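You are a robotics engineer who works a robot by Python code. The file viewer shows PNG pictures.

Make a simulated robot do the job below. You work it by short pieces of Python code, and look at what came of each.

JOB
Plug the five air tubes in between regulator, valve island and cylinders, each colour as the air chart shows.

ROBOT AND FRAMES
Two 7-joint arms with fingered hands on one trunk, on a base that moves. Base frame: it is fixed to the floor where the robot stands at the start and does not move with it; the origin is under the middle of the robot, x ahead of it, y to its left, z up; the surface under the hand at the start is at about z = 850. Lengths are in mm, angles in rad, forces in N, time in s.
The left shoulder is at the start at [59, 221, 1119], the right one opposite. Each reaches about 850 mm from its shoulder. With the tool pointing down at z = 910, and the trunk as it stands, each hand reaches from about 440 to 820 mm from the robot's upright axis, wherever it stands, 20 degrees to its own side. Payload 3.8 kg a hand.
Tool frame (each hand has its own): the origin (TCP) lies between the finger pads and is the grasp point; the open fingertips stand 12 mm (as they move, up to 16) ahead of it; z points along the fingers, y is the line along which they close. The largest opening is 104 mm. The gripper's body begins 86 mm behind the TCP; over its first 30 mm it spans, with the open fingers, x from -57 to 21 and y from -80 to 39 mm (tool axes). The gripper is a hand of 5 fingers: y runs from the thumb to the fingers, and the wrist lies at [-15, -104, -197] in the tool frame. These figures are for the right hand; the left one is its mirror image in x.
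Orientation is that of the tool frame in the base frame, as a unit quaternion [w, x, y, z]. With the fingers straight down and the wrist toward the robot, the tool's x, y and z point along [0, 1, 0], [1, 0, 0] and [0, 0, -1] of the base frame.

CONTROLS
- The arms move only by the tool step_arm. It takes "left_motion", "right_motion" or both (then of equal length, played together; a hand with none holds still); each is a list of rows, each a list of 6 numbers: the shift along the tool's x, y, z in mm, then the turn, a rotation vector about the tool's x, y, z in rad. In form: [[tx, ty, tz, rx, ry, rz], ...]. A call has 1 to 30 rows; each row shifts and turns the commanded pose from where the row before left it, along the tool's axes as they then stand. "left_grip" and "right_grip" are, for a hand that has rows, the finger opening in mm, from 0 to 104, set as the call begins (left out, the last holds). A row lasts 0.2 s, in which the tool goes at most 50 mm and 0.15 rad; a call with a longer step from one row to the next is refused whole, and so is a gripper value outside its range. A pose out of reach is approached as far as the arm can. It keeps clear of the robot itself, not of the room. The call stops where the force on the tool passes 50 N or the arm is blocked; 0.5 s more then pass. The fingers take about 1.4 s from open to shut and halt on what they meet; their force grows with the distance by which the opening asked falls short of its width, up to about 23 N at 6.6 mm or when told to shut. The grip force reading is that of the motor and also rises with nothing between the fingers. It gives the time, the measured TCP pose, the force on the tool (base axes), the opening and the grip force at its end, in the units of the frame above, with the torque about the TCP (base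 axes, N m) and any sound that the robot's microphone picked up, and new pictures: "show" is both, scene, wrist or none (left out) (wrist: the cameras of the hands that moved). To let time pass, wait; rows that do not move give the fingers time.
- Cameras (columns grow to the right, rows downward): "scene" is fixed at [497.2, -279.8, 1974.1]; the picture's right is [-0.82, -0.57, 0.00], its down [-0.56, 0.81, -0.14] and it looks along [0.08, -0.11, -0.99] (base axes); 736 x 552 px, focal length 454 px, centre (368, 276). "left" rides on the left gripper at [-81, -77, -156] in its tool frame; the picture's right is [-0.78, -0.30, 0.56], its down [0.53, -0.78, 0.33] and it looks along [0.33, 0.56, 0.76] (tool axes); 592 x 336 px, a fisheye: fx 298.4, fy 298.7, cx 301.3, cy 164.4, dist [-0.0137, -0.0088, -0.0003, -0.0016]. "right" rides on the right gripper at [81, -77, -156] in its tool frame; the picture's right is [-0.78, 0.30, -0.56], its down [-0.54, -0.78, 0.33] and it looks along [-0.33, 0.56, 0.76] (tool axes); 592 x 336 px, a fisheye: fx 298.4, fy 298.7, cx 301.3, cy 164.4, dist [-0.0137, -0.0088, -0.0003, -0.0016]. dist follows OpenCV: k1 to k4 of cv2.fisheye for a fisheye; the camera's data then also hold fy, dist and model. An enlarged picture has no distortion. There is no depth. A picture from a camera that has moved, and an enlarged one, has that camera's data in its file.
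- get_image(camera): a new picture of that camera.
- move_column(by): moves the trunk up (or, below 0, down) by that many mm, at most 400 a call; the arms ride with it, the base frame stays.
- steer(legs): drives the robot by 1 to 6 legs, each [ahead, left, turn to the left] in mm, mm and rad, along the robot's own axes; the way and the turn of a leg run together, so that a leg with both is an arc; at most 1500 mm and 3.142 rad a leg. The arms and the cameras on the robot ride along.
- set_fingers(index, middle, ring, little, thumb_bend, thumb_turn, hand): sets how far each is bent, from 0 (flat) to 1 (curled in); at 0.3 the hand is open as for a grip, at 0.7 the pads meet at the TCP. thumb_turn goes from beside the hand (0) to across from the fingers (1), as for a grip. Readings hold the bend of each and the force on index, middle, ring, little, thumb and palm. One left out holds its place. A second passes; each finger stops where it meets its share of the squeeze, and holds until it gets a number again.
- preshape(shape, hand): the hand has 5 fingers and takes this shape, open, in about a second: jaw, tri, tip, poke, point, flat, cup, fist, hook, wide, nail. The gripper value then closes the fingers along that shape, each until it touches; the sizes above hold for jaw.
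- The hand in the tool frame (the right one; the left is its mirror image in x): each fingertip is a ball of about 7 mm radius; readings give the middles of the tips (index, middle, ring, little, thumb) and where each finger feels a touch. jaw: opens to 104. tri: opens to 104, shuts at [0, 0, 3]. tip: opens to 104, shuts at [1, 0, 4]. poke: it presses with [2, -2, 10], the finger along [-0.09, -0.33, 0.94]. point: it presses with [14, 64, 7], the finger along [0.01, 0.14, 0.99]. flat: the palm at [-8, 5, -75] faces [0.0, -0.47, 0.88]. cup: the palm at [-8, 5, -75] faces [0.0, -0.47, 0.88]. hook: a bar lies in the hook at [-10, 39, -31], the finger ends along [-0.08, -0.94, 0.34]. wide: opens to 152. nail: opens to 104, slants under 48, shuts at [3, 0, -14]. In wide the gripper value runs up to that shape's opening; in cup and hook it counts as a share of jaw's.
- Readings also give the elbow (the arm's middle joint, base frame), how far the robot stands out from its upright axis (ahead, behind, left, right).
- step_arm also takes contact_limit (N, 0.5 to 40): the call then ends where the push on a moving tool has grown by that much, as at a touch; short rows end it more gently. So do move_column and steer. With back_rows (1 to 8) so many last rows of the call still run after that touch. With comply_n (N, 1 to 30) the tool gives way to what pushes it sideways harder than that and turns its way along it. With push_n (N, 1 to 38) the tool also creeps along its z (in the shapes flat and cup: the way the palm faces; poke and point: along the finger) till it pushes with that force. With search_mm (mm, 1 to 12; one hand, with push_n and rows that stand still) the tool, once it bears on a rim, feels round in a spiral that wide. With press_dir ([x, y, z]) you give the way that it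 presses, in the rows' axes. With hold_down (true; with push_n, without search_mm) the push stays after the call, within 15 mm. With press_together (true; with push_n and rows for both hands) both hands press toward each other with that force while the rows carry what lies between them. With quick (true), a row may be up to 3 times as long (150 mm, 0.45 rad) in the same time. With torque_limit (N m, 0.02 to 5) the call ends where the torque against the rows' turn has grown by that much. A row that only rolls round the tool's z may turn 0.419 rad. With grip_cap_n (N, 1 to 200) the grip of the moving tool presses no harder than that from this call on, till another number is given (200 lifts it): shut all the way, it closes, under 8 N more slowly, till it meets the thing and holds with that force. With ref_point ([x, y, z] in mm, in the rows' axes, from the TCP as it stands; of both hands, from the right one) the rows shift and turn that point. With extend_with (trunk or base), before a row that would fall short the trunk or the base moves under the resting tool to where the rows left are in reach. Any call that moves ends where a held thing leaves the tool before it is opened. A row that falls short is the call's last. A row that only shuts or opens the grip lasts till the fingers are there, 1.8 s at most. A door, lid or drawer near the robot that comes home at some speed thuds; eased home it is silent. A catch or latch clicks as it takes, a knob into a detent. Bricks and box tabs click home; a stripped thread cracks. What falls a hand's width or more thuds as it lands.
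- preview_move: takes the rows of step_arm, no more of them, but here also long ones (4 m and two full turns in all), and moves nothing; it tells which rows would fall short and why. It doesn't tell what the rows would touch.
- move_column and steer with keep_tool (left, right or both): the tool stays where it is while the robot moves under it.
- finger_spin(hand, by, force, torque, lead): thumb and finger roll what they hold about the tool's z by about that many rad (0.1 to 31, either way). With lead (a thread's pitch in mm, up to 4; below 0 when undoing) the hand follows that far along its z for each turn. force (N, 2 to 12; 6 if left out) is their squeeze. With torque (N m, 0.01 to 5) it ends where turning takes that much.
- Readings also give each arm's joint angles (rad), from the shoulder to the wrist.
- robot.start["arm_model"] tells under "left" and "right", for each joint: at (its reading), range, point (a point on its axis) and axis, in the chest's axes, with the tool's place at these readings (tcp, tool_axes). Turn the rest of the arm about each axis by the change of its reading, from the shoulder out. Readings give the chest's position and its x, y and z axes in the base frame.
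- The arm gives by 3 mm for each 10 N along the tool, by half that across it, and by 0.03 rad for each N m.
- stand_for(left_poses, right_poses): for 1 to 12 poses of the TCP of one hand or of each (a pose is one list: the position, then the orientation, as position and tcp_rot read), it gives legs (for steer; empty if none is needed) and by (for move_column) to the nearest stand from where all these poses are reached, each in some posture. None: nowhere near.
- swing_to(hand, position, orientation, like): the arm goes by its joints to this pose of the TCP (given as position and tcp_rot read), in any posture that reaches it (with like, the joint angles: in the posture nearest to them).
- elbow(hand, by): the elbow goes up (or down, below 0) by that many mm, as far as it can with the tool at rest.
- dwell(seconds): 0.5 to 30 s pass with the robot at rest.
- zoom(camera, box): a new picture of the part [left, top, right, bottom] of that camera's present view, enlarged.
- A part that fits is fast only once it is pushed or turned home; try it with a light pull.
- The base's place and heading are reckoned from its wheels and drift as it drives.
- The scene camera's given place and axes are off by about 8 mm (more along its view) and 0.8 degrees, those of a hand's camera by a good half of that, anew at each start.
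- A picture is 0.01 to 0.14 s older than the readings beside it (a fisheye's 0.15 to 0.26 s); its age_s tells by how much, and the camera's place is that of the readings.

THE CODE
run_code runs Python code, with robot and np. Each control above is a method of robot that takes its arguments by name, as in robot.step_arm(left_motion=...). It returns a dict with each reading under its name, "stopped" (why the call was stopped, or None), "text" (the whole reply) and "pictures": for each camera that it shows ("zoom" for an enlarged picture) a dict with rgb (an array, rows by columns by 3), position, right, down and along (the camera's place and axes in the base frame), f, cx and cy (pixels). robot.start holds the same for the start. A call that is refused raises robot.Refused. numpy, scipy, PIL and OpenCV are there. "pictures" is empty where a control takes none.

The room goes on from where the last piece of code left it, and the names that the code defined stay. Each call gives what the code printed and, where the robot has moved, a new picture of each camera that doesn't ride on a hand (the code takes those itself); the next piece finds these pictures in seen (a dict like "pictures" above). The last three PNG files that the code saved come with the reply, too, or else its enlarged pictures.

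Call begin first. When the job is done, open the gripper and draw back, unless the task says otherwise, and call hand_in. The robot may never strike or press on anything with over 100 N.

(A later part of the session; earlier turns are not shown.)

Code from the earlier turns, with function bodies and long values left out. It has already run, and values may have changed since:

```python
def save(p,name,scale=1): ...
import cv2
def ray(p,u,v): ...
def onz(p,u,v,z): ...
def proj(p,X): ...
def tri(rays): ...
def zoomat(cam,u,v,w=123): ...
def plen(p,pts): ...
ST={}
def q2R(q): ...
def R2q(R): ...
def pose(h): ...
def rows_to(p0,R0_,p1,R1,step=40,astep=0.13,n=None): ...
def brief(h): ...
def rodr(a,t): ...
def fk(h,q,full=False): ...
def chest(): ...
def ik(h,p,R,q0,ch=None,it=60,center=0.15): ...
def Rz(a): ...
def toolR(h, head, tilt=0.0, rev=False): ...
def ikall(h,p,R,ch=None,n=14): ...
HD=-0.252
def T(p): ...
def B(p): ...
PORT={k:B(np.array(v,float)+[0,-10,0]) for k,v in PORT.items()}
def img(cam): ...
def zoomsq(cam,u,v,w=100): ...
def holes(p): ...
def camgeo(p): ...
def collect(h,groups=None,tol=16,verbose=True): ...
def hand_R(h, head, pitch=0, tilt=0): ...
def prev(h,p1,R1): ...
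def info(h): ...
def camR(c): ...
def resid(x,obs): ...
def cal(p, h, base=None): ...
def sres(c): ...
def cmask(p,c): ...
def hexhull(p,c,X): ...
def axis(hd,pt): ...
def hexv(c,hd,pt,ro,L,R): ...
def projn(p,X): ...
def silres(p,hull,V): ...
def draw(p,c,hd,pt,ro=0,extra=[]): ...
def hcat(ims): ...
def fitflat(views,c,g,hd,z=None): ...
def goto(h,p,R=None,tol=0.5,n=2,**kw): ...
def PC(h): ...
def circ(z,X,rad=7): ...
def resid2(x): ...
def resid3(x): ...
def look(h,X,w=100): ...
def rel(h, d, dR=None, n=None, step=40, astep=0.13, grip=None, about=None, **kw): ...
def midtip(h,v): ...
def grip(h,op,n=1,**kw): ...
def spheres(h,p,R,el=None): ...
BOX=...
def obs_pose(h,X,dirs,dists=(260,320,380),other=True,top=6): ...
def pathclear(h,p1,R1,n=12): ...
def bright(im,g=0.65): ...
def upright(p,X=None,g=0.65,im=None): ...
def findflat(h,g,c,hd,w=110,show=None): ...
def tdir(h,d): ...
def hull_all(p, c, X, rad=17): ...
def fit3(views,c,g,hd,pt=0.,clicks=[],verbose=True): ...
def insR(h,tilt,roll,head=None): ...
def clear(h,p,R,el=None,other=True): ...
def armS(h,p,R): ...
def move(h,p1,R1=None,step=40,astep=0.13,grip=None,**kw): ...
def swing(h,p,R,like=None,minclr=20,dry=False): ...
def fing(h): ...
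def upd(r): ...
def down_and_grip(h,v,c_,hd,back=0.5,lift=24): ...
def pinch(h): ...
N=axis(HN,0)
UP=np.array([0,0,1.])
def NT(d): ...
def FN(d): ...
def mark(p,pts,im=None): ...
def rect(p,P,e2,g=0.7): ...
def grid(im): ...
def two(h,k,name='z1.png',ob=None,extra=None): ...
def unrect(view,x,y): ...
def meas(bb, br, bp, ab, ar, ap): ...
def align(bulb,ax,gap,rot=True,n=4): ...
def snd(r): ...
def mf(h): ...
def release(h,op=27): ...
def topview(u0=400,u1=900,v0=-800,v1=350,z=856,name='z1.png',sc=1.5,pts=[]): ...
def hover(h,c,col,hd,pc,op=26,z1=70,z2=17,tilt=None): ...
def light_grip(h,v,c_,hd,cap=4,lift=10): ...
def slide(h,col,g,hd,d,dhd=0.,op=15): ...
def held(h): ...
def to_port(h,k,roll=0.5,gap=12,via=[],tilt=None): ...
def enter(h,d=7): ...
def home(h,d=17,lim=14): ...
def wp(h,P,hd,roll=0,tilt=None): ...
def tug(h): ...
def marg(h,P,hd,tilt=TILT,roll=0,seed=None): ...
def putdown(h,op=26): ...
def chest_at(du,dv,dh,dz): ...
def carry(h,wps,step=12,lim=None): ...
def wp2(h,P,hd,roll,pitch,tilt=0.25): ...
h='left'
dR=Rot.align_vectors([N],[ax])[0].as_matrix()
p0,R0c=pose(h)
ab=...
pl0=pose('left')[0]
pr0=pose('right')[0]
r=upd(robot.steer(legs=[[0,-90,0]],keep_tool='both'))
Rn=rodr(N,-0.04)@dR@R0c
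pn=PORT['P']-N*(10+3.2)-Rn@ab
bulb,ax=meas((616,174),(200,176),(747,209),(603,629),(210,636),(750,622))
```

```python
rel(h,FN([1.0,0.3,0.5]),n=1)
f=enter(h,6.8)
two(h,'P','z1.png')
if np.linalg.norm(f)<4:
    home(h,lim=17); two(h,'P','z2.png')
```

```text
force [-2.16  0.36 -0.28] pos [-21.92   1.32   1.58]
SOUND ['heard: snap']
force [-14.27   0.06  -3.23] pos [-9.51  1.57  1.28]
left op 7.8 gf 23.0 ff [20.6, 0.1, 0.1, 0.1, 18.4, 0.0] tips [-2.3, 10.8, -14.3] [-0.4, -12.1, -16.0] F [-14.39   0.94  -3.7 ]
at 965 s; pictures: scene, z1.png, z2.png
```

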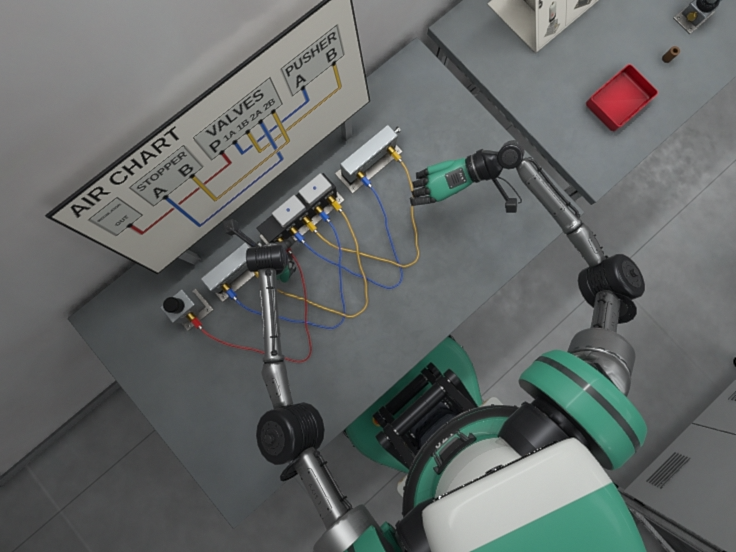

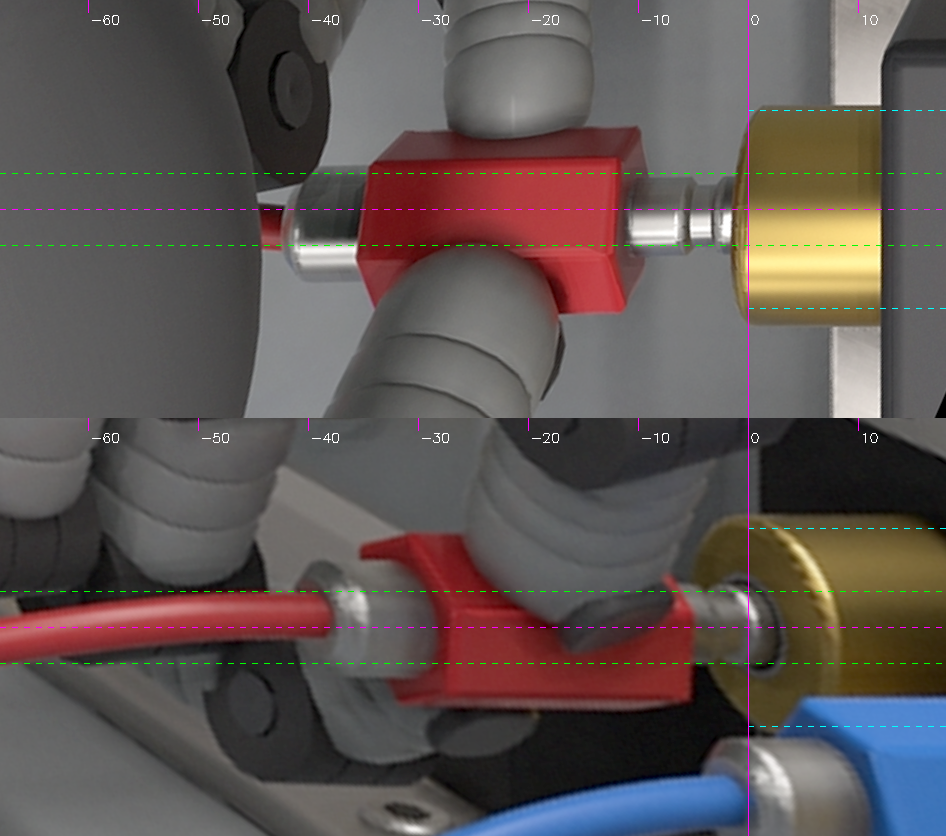

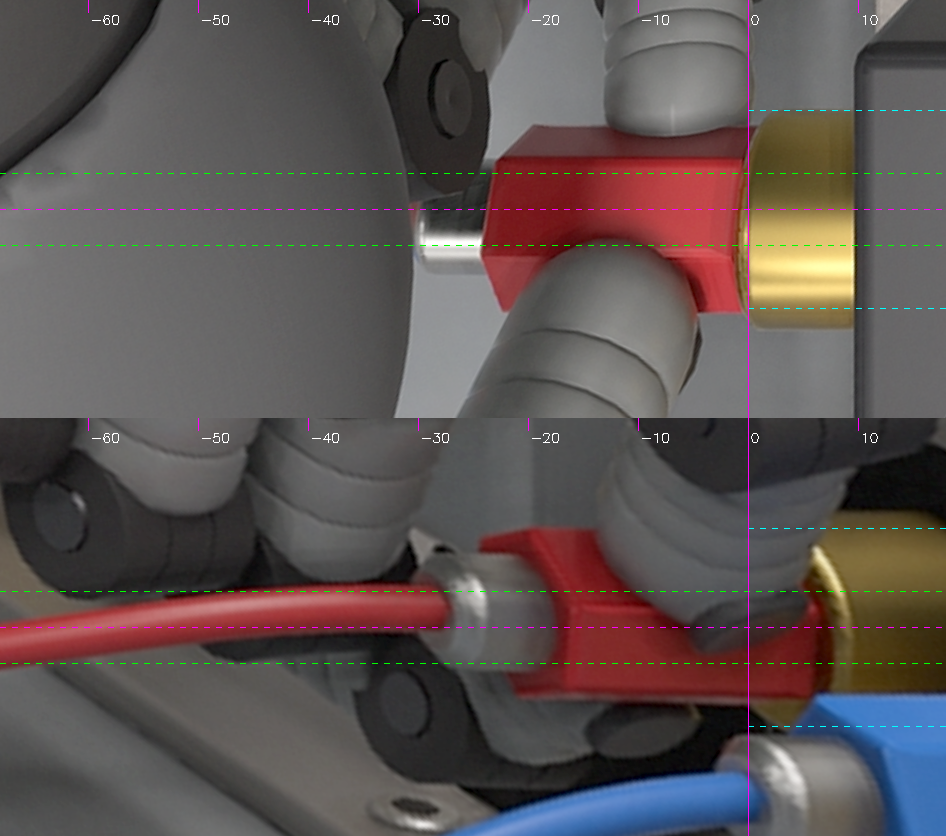

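```python
f=tug(h)
two(h,'P','z1.png')
if f[0]>3:
    release(h)
    rel(h,UP*50-N*25,n=3)
    move(h,B([680,120,1050]),toolR(h,HD-0.5,0.25))
    info(h)
    _=topview(520,980,-580,250,sc=1.3,name='t1.png')
```

```text
force [-14.23  -0.28  -3.37] pos [-9.51  1.57  1.28]
force [-6.89  0.57 -3.53] pos [-9.03  0.55  0.48]
force [-0.26 -1.4  -3.87] pos [-11.1    2.19   1.48]
force [ 2.71 -1.65 -4.04] pos [-11.18   1.05   1.56]
force [ 4.14 -0.95 -3.77] pos [-11.34   0.88   1.68]
left op 27.2 gf 0.1 ff [0.0, 0.0, 0.0, 0.1, 0.0, 0.0] tips [-1.9, 21.6, -14.5] [-2.0, -22.0, -15.1] F [ 0.19  0.05 -0.5 ]
left T [ 794.2  -130.39  941.1 ] F [ 0.27 -0.65 -0.5 ] op 27.2 gf 0.1 q [ 1.16  0.27 -1.03  1.25  0.99 -1.62  2.52] el [ 499.94  128.93 1106.7 ] 
left T [ 683.53  121.36 1050.4 ] F [ 0.78 -0.21 -0.5 ] op 27.2 gf 0.0 q [ 1.32  1.1  -1.18  2.19  0.81 -1.84  2.04] el [ 387.81  326.61 1187.6 ]
at 980 s; pictures: scene, z1.png, t1.png
```

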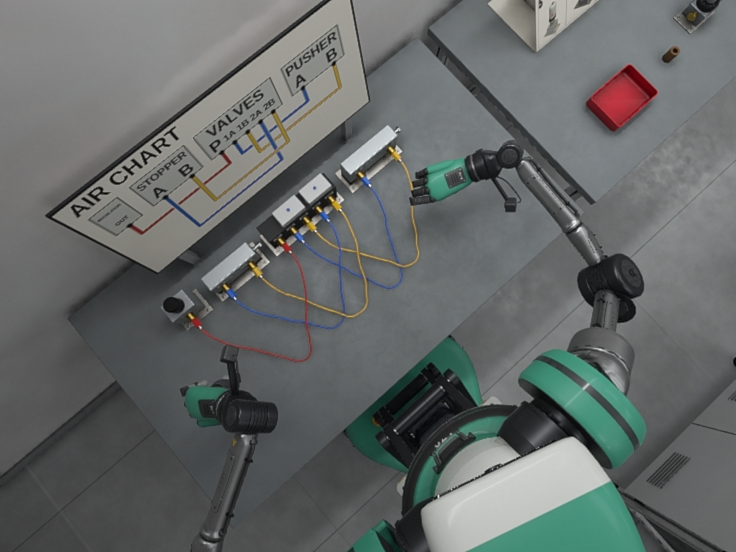

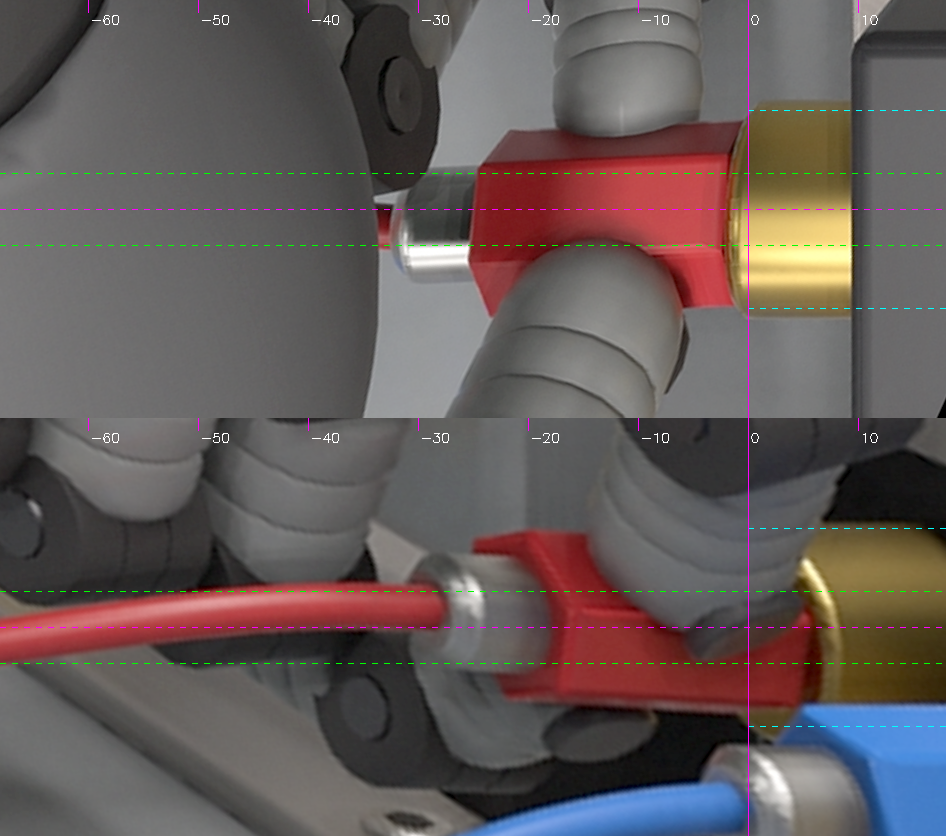

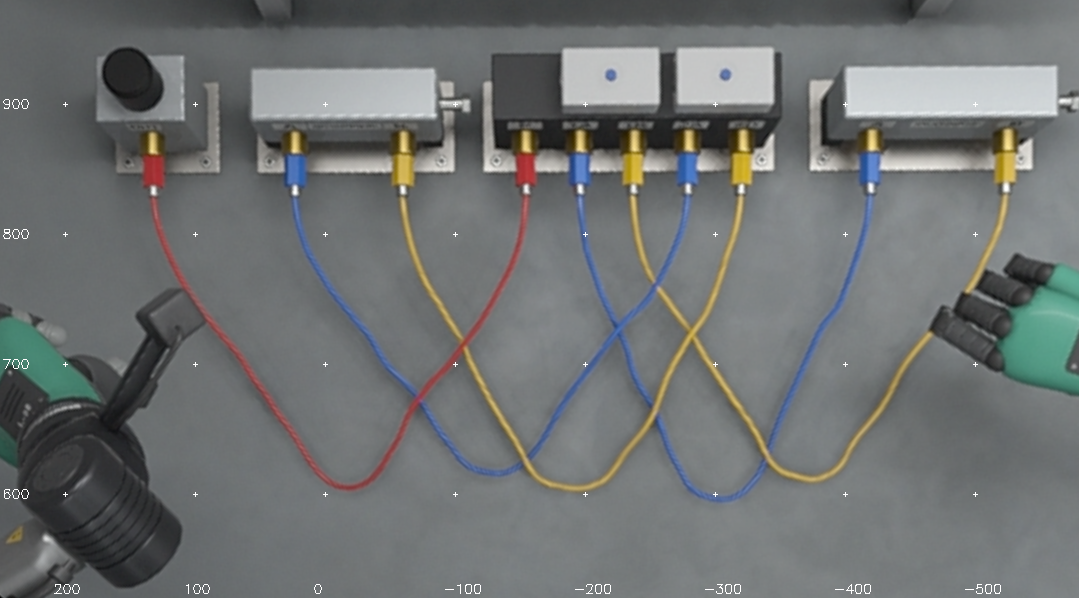

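```python
p,R=pose('right')
move('right',p+B([-60,-60,110]),R);info('right')
grip('right',60);grip('left',60)
upd(robot.dwell(seconds=3))
ch=robot.zoom(camera='scene',box=[40,0,380,280])['pictures']['zoom']['rgb']
save(ch,'chart_end.png')
rows=[]
for ks in (('OUT','SA','SB'),('P','1A','1B'),('2A','2B'),('PA','PB')):
    X=np.mean([PORT[k] for k in ks],0)-N*8
    s=look('scene',X,70 if ks[0] in('OUT','PA') else 50)
    rows.append(cv2.resize(s['rgb'],(640,480)))
save(np.vstack([np.hstack(rows[:2]),np.hstack(rows[2:])]),'seats.png')
a=look('right',(PORT['1B']+PORT['2A'])/2-N*10+UP*10,170);b=look('left',(PORT['SA']+PORT['SB'])/2-N*10+UP*10,260)
save(hcat([upright(b),upright(a)]),'sides.png')
```

```text
right T [ 657.37 -529.41 1070.9 ] F [-0.27 -0.17 -0.6 ] op 27.4 gf 0.0 q [ 0.02  1.15  0.39  1.67  2.08 -1.41 -1.43] el [ 268.1  -634.18 1113.7 ]
at 986 s; pictures: scene, chart_end.png, seats.png, sides.png
```

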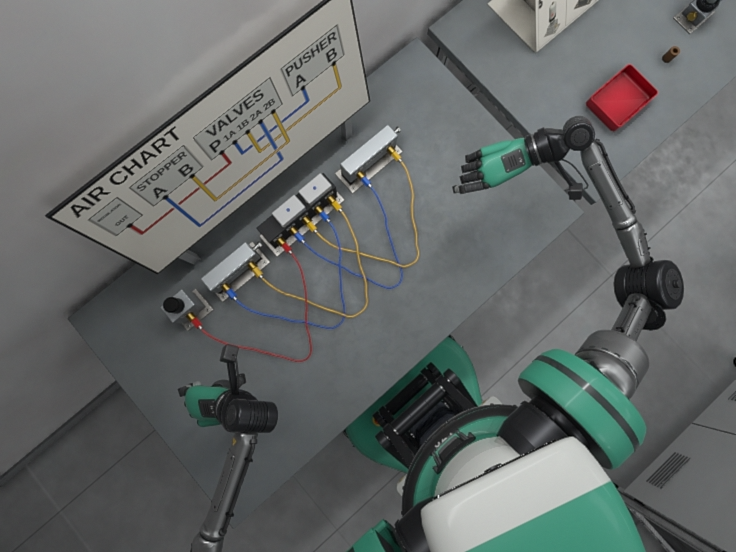

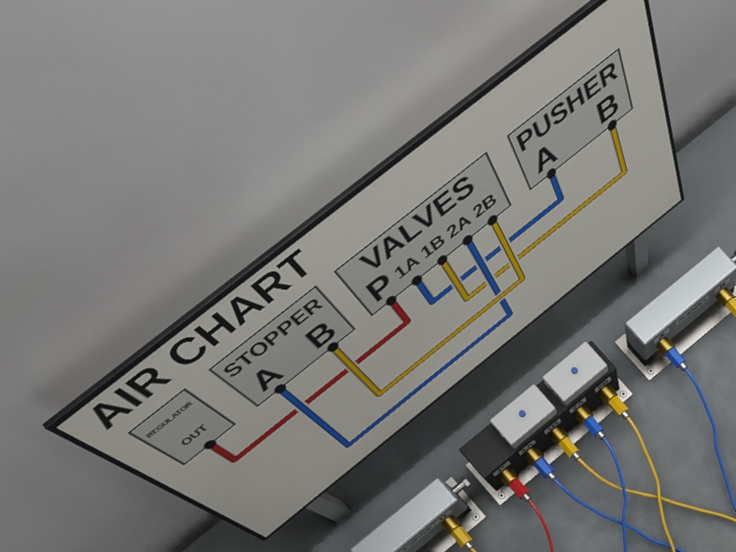

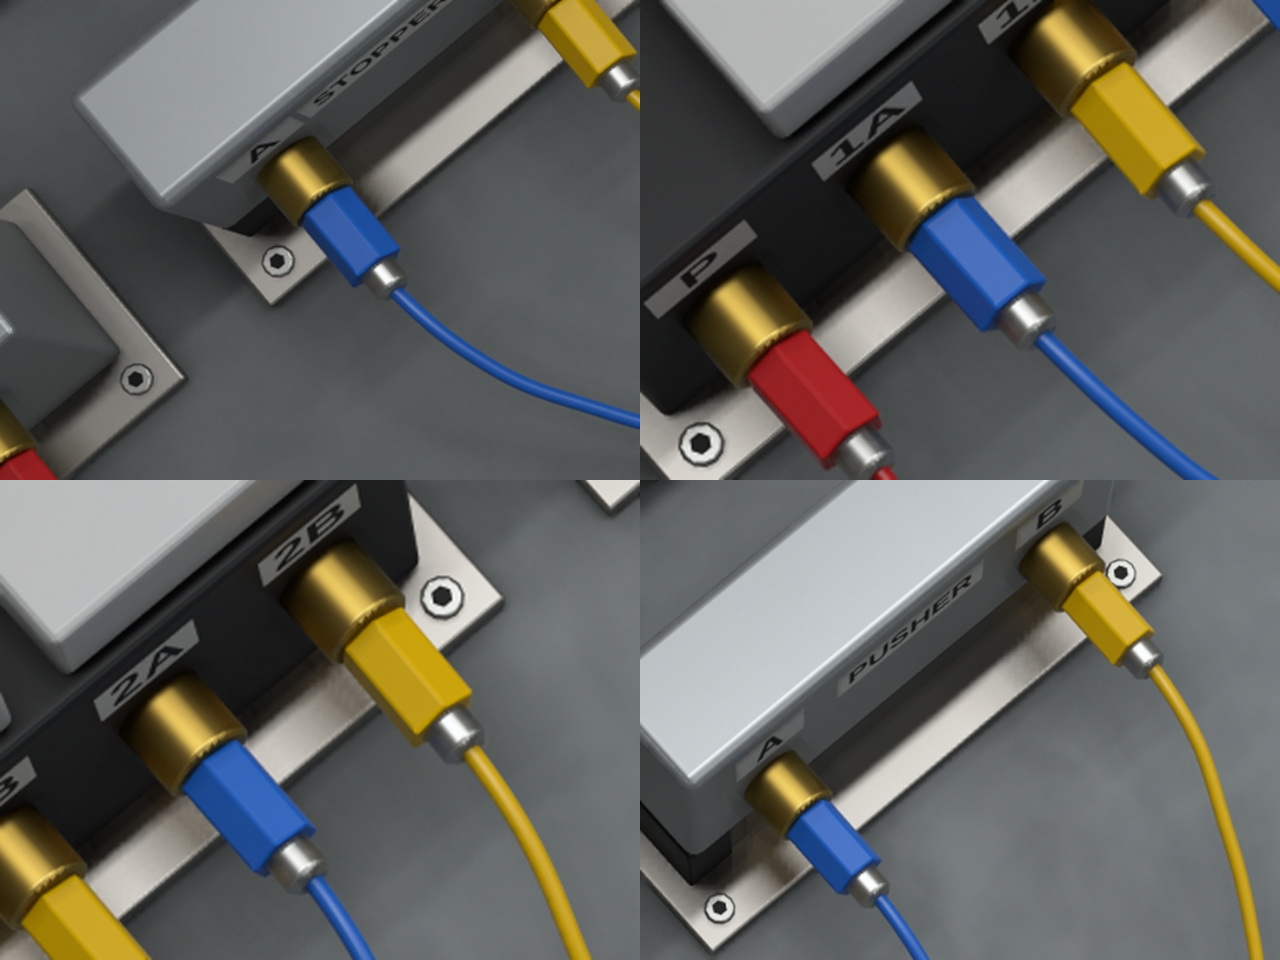

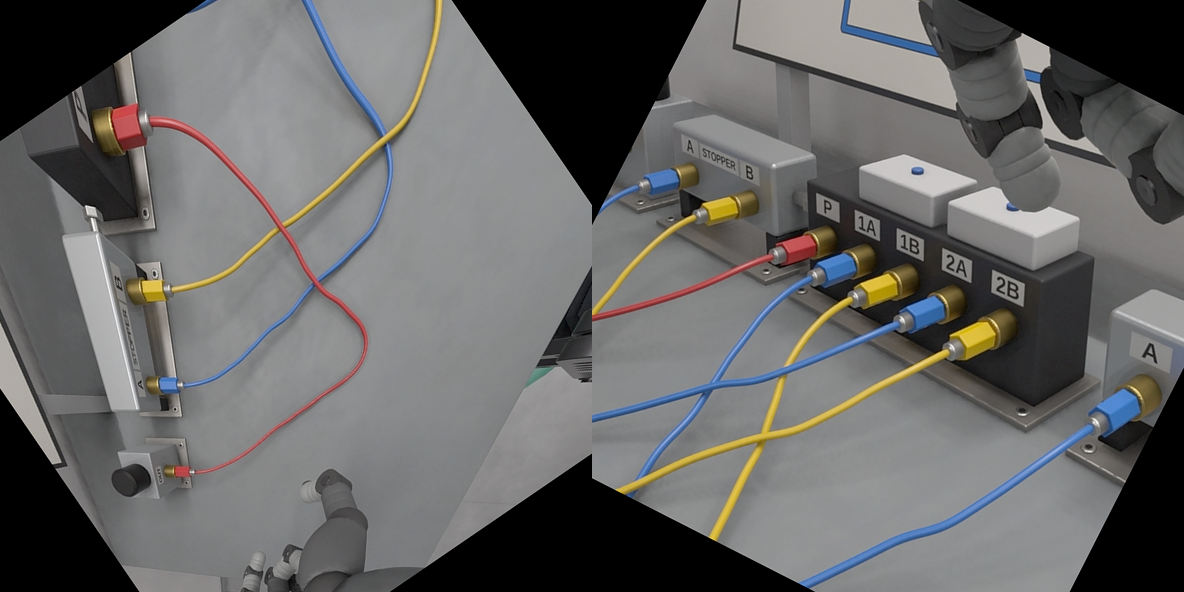

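```python
s1=look('scene',PORT['OUT']-N*5,60);s2=look('scene',PORT['SB']-N*5,60)
now=robot.get_image(camera='scene')['pictures']['scene']['rgb']
st=robot.start['pictures']['scene']['rgb']
save(np.vstack([np.hstack([st,now]),np.hstack([cv2.resize(s1['rgb'],(736,552)),cv2.resize(s2['rgb'],(736,552))])]),'final.png')
info('left');info('right')
```

```text
left T [ 683.43  121.34 1050.5 ] F [-0.77 -0.2   0.7 ] op 60.4 gf 0.1 q [ 1.32  1.1  -1.18  2.19  0.81 -1.85  2.04] el [ 393.03  325.99 1184.8 ] 
right T [ 657.59 -529.46 1070.5 ] F [-0.63 -0.37 -0.8 ] op 60.4 gf 0.1 q [ 0.03  1.15  0.39  1.67  2.08 -1.41 -1.44] el [ 268.1  -634.18 1113.7 ]
at 986 s; pictures: final.png
```

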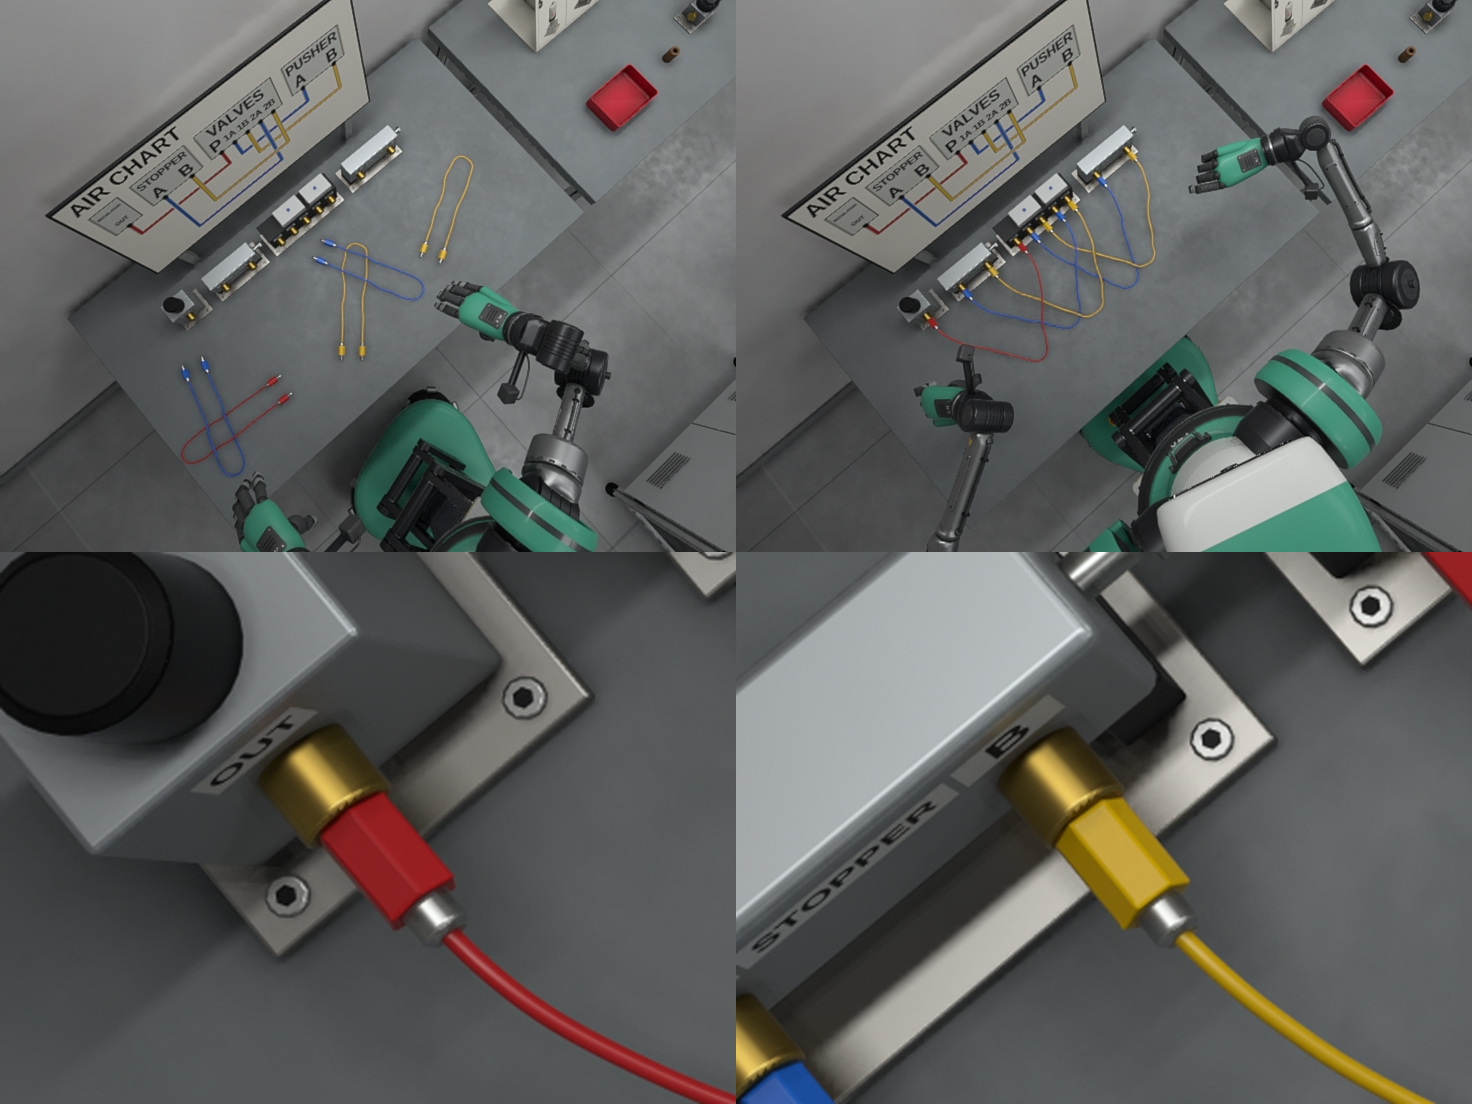

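Request:
hand_in()

```text
Handed in.
```

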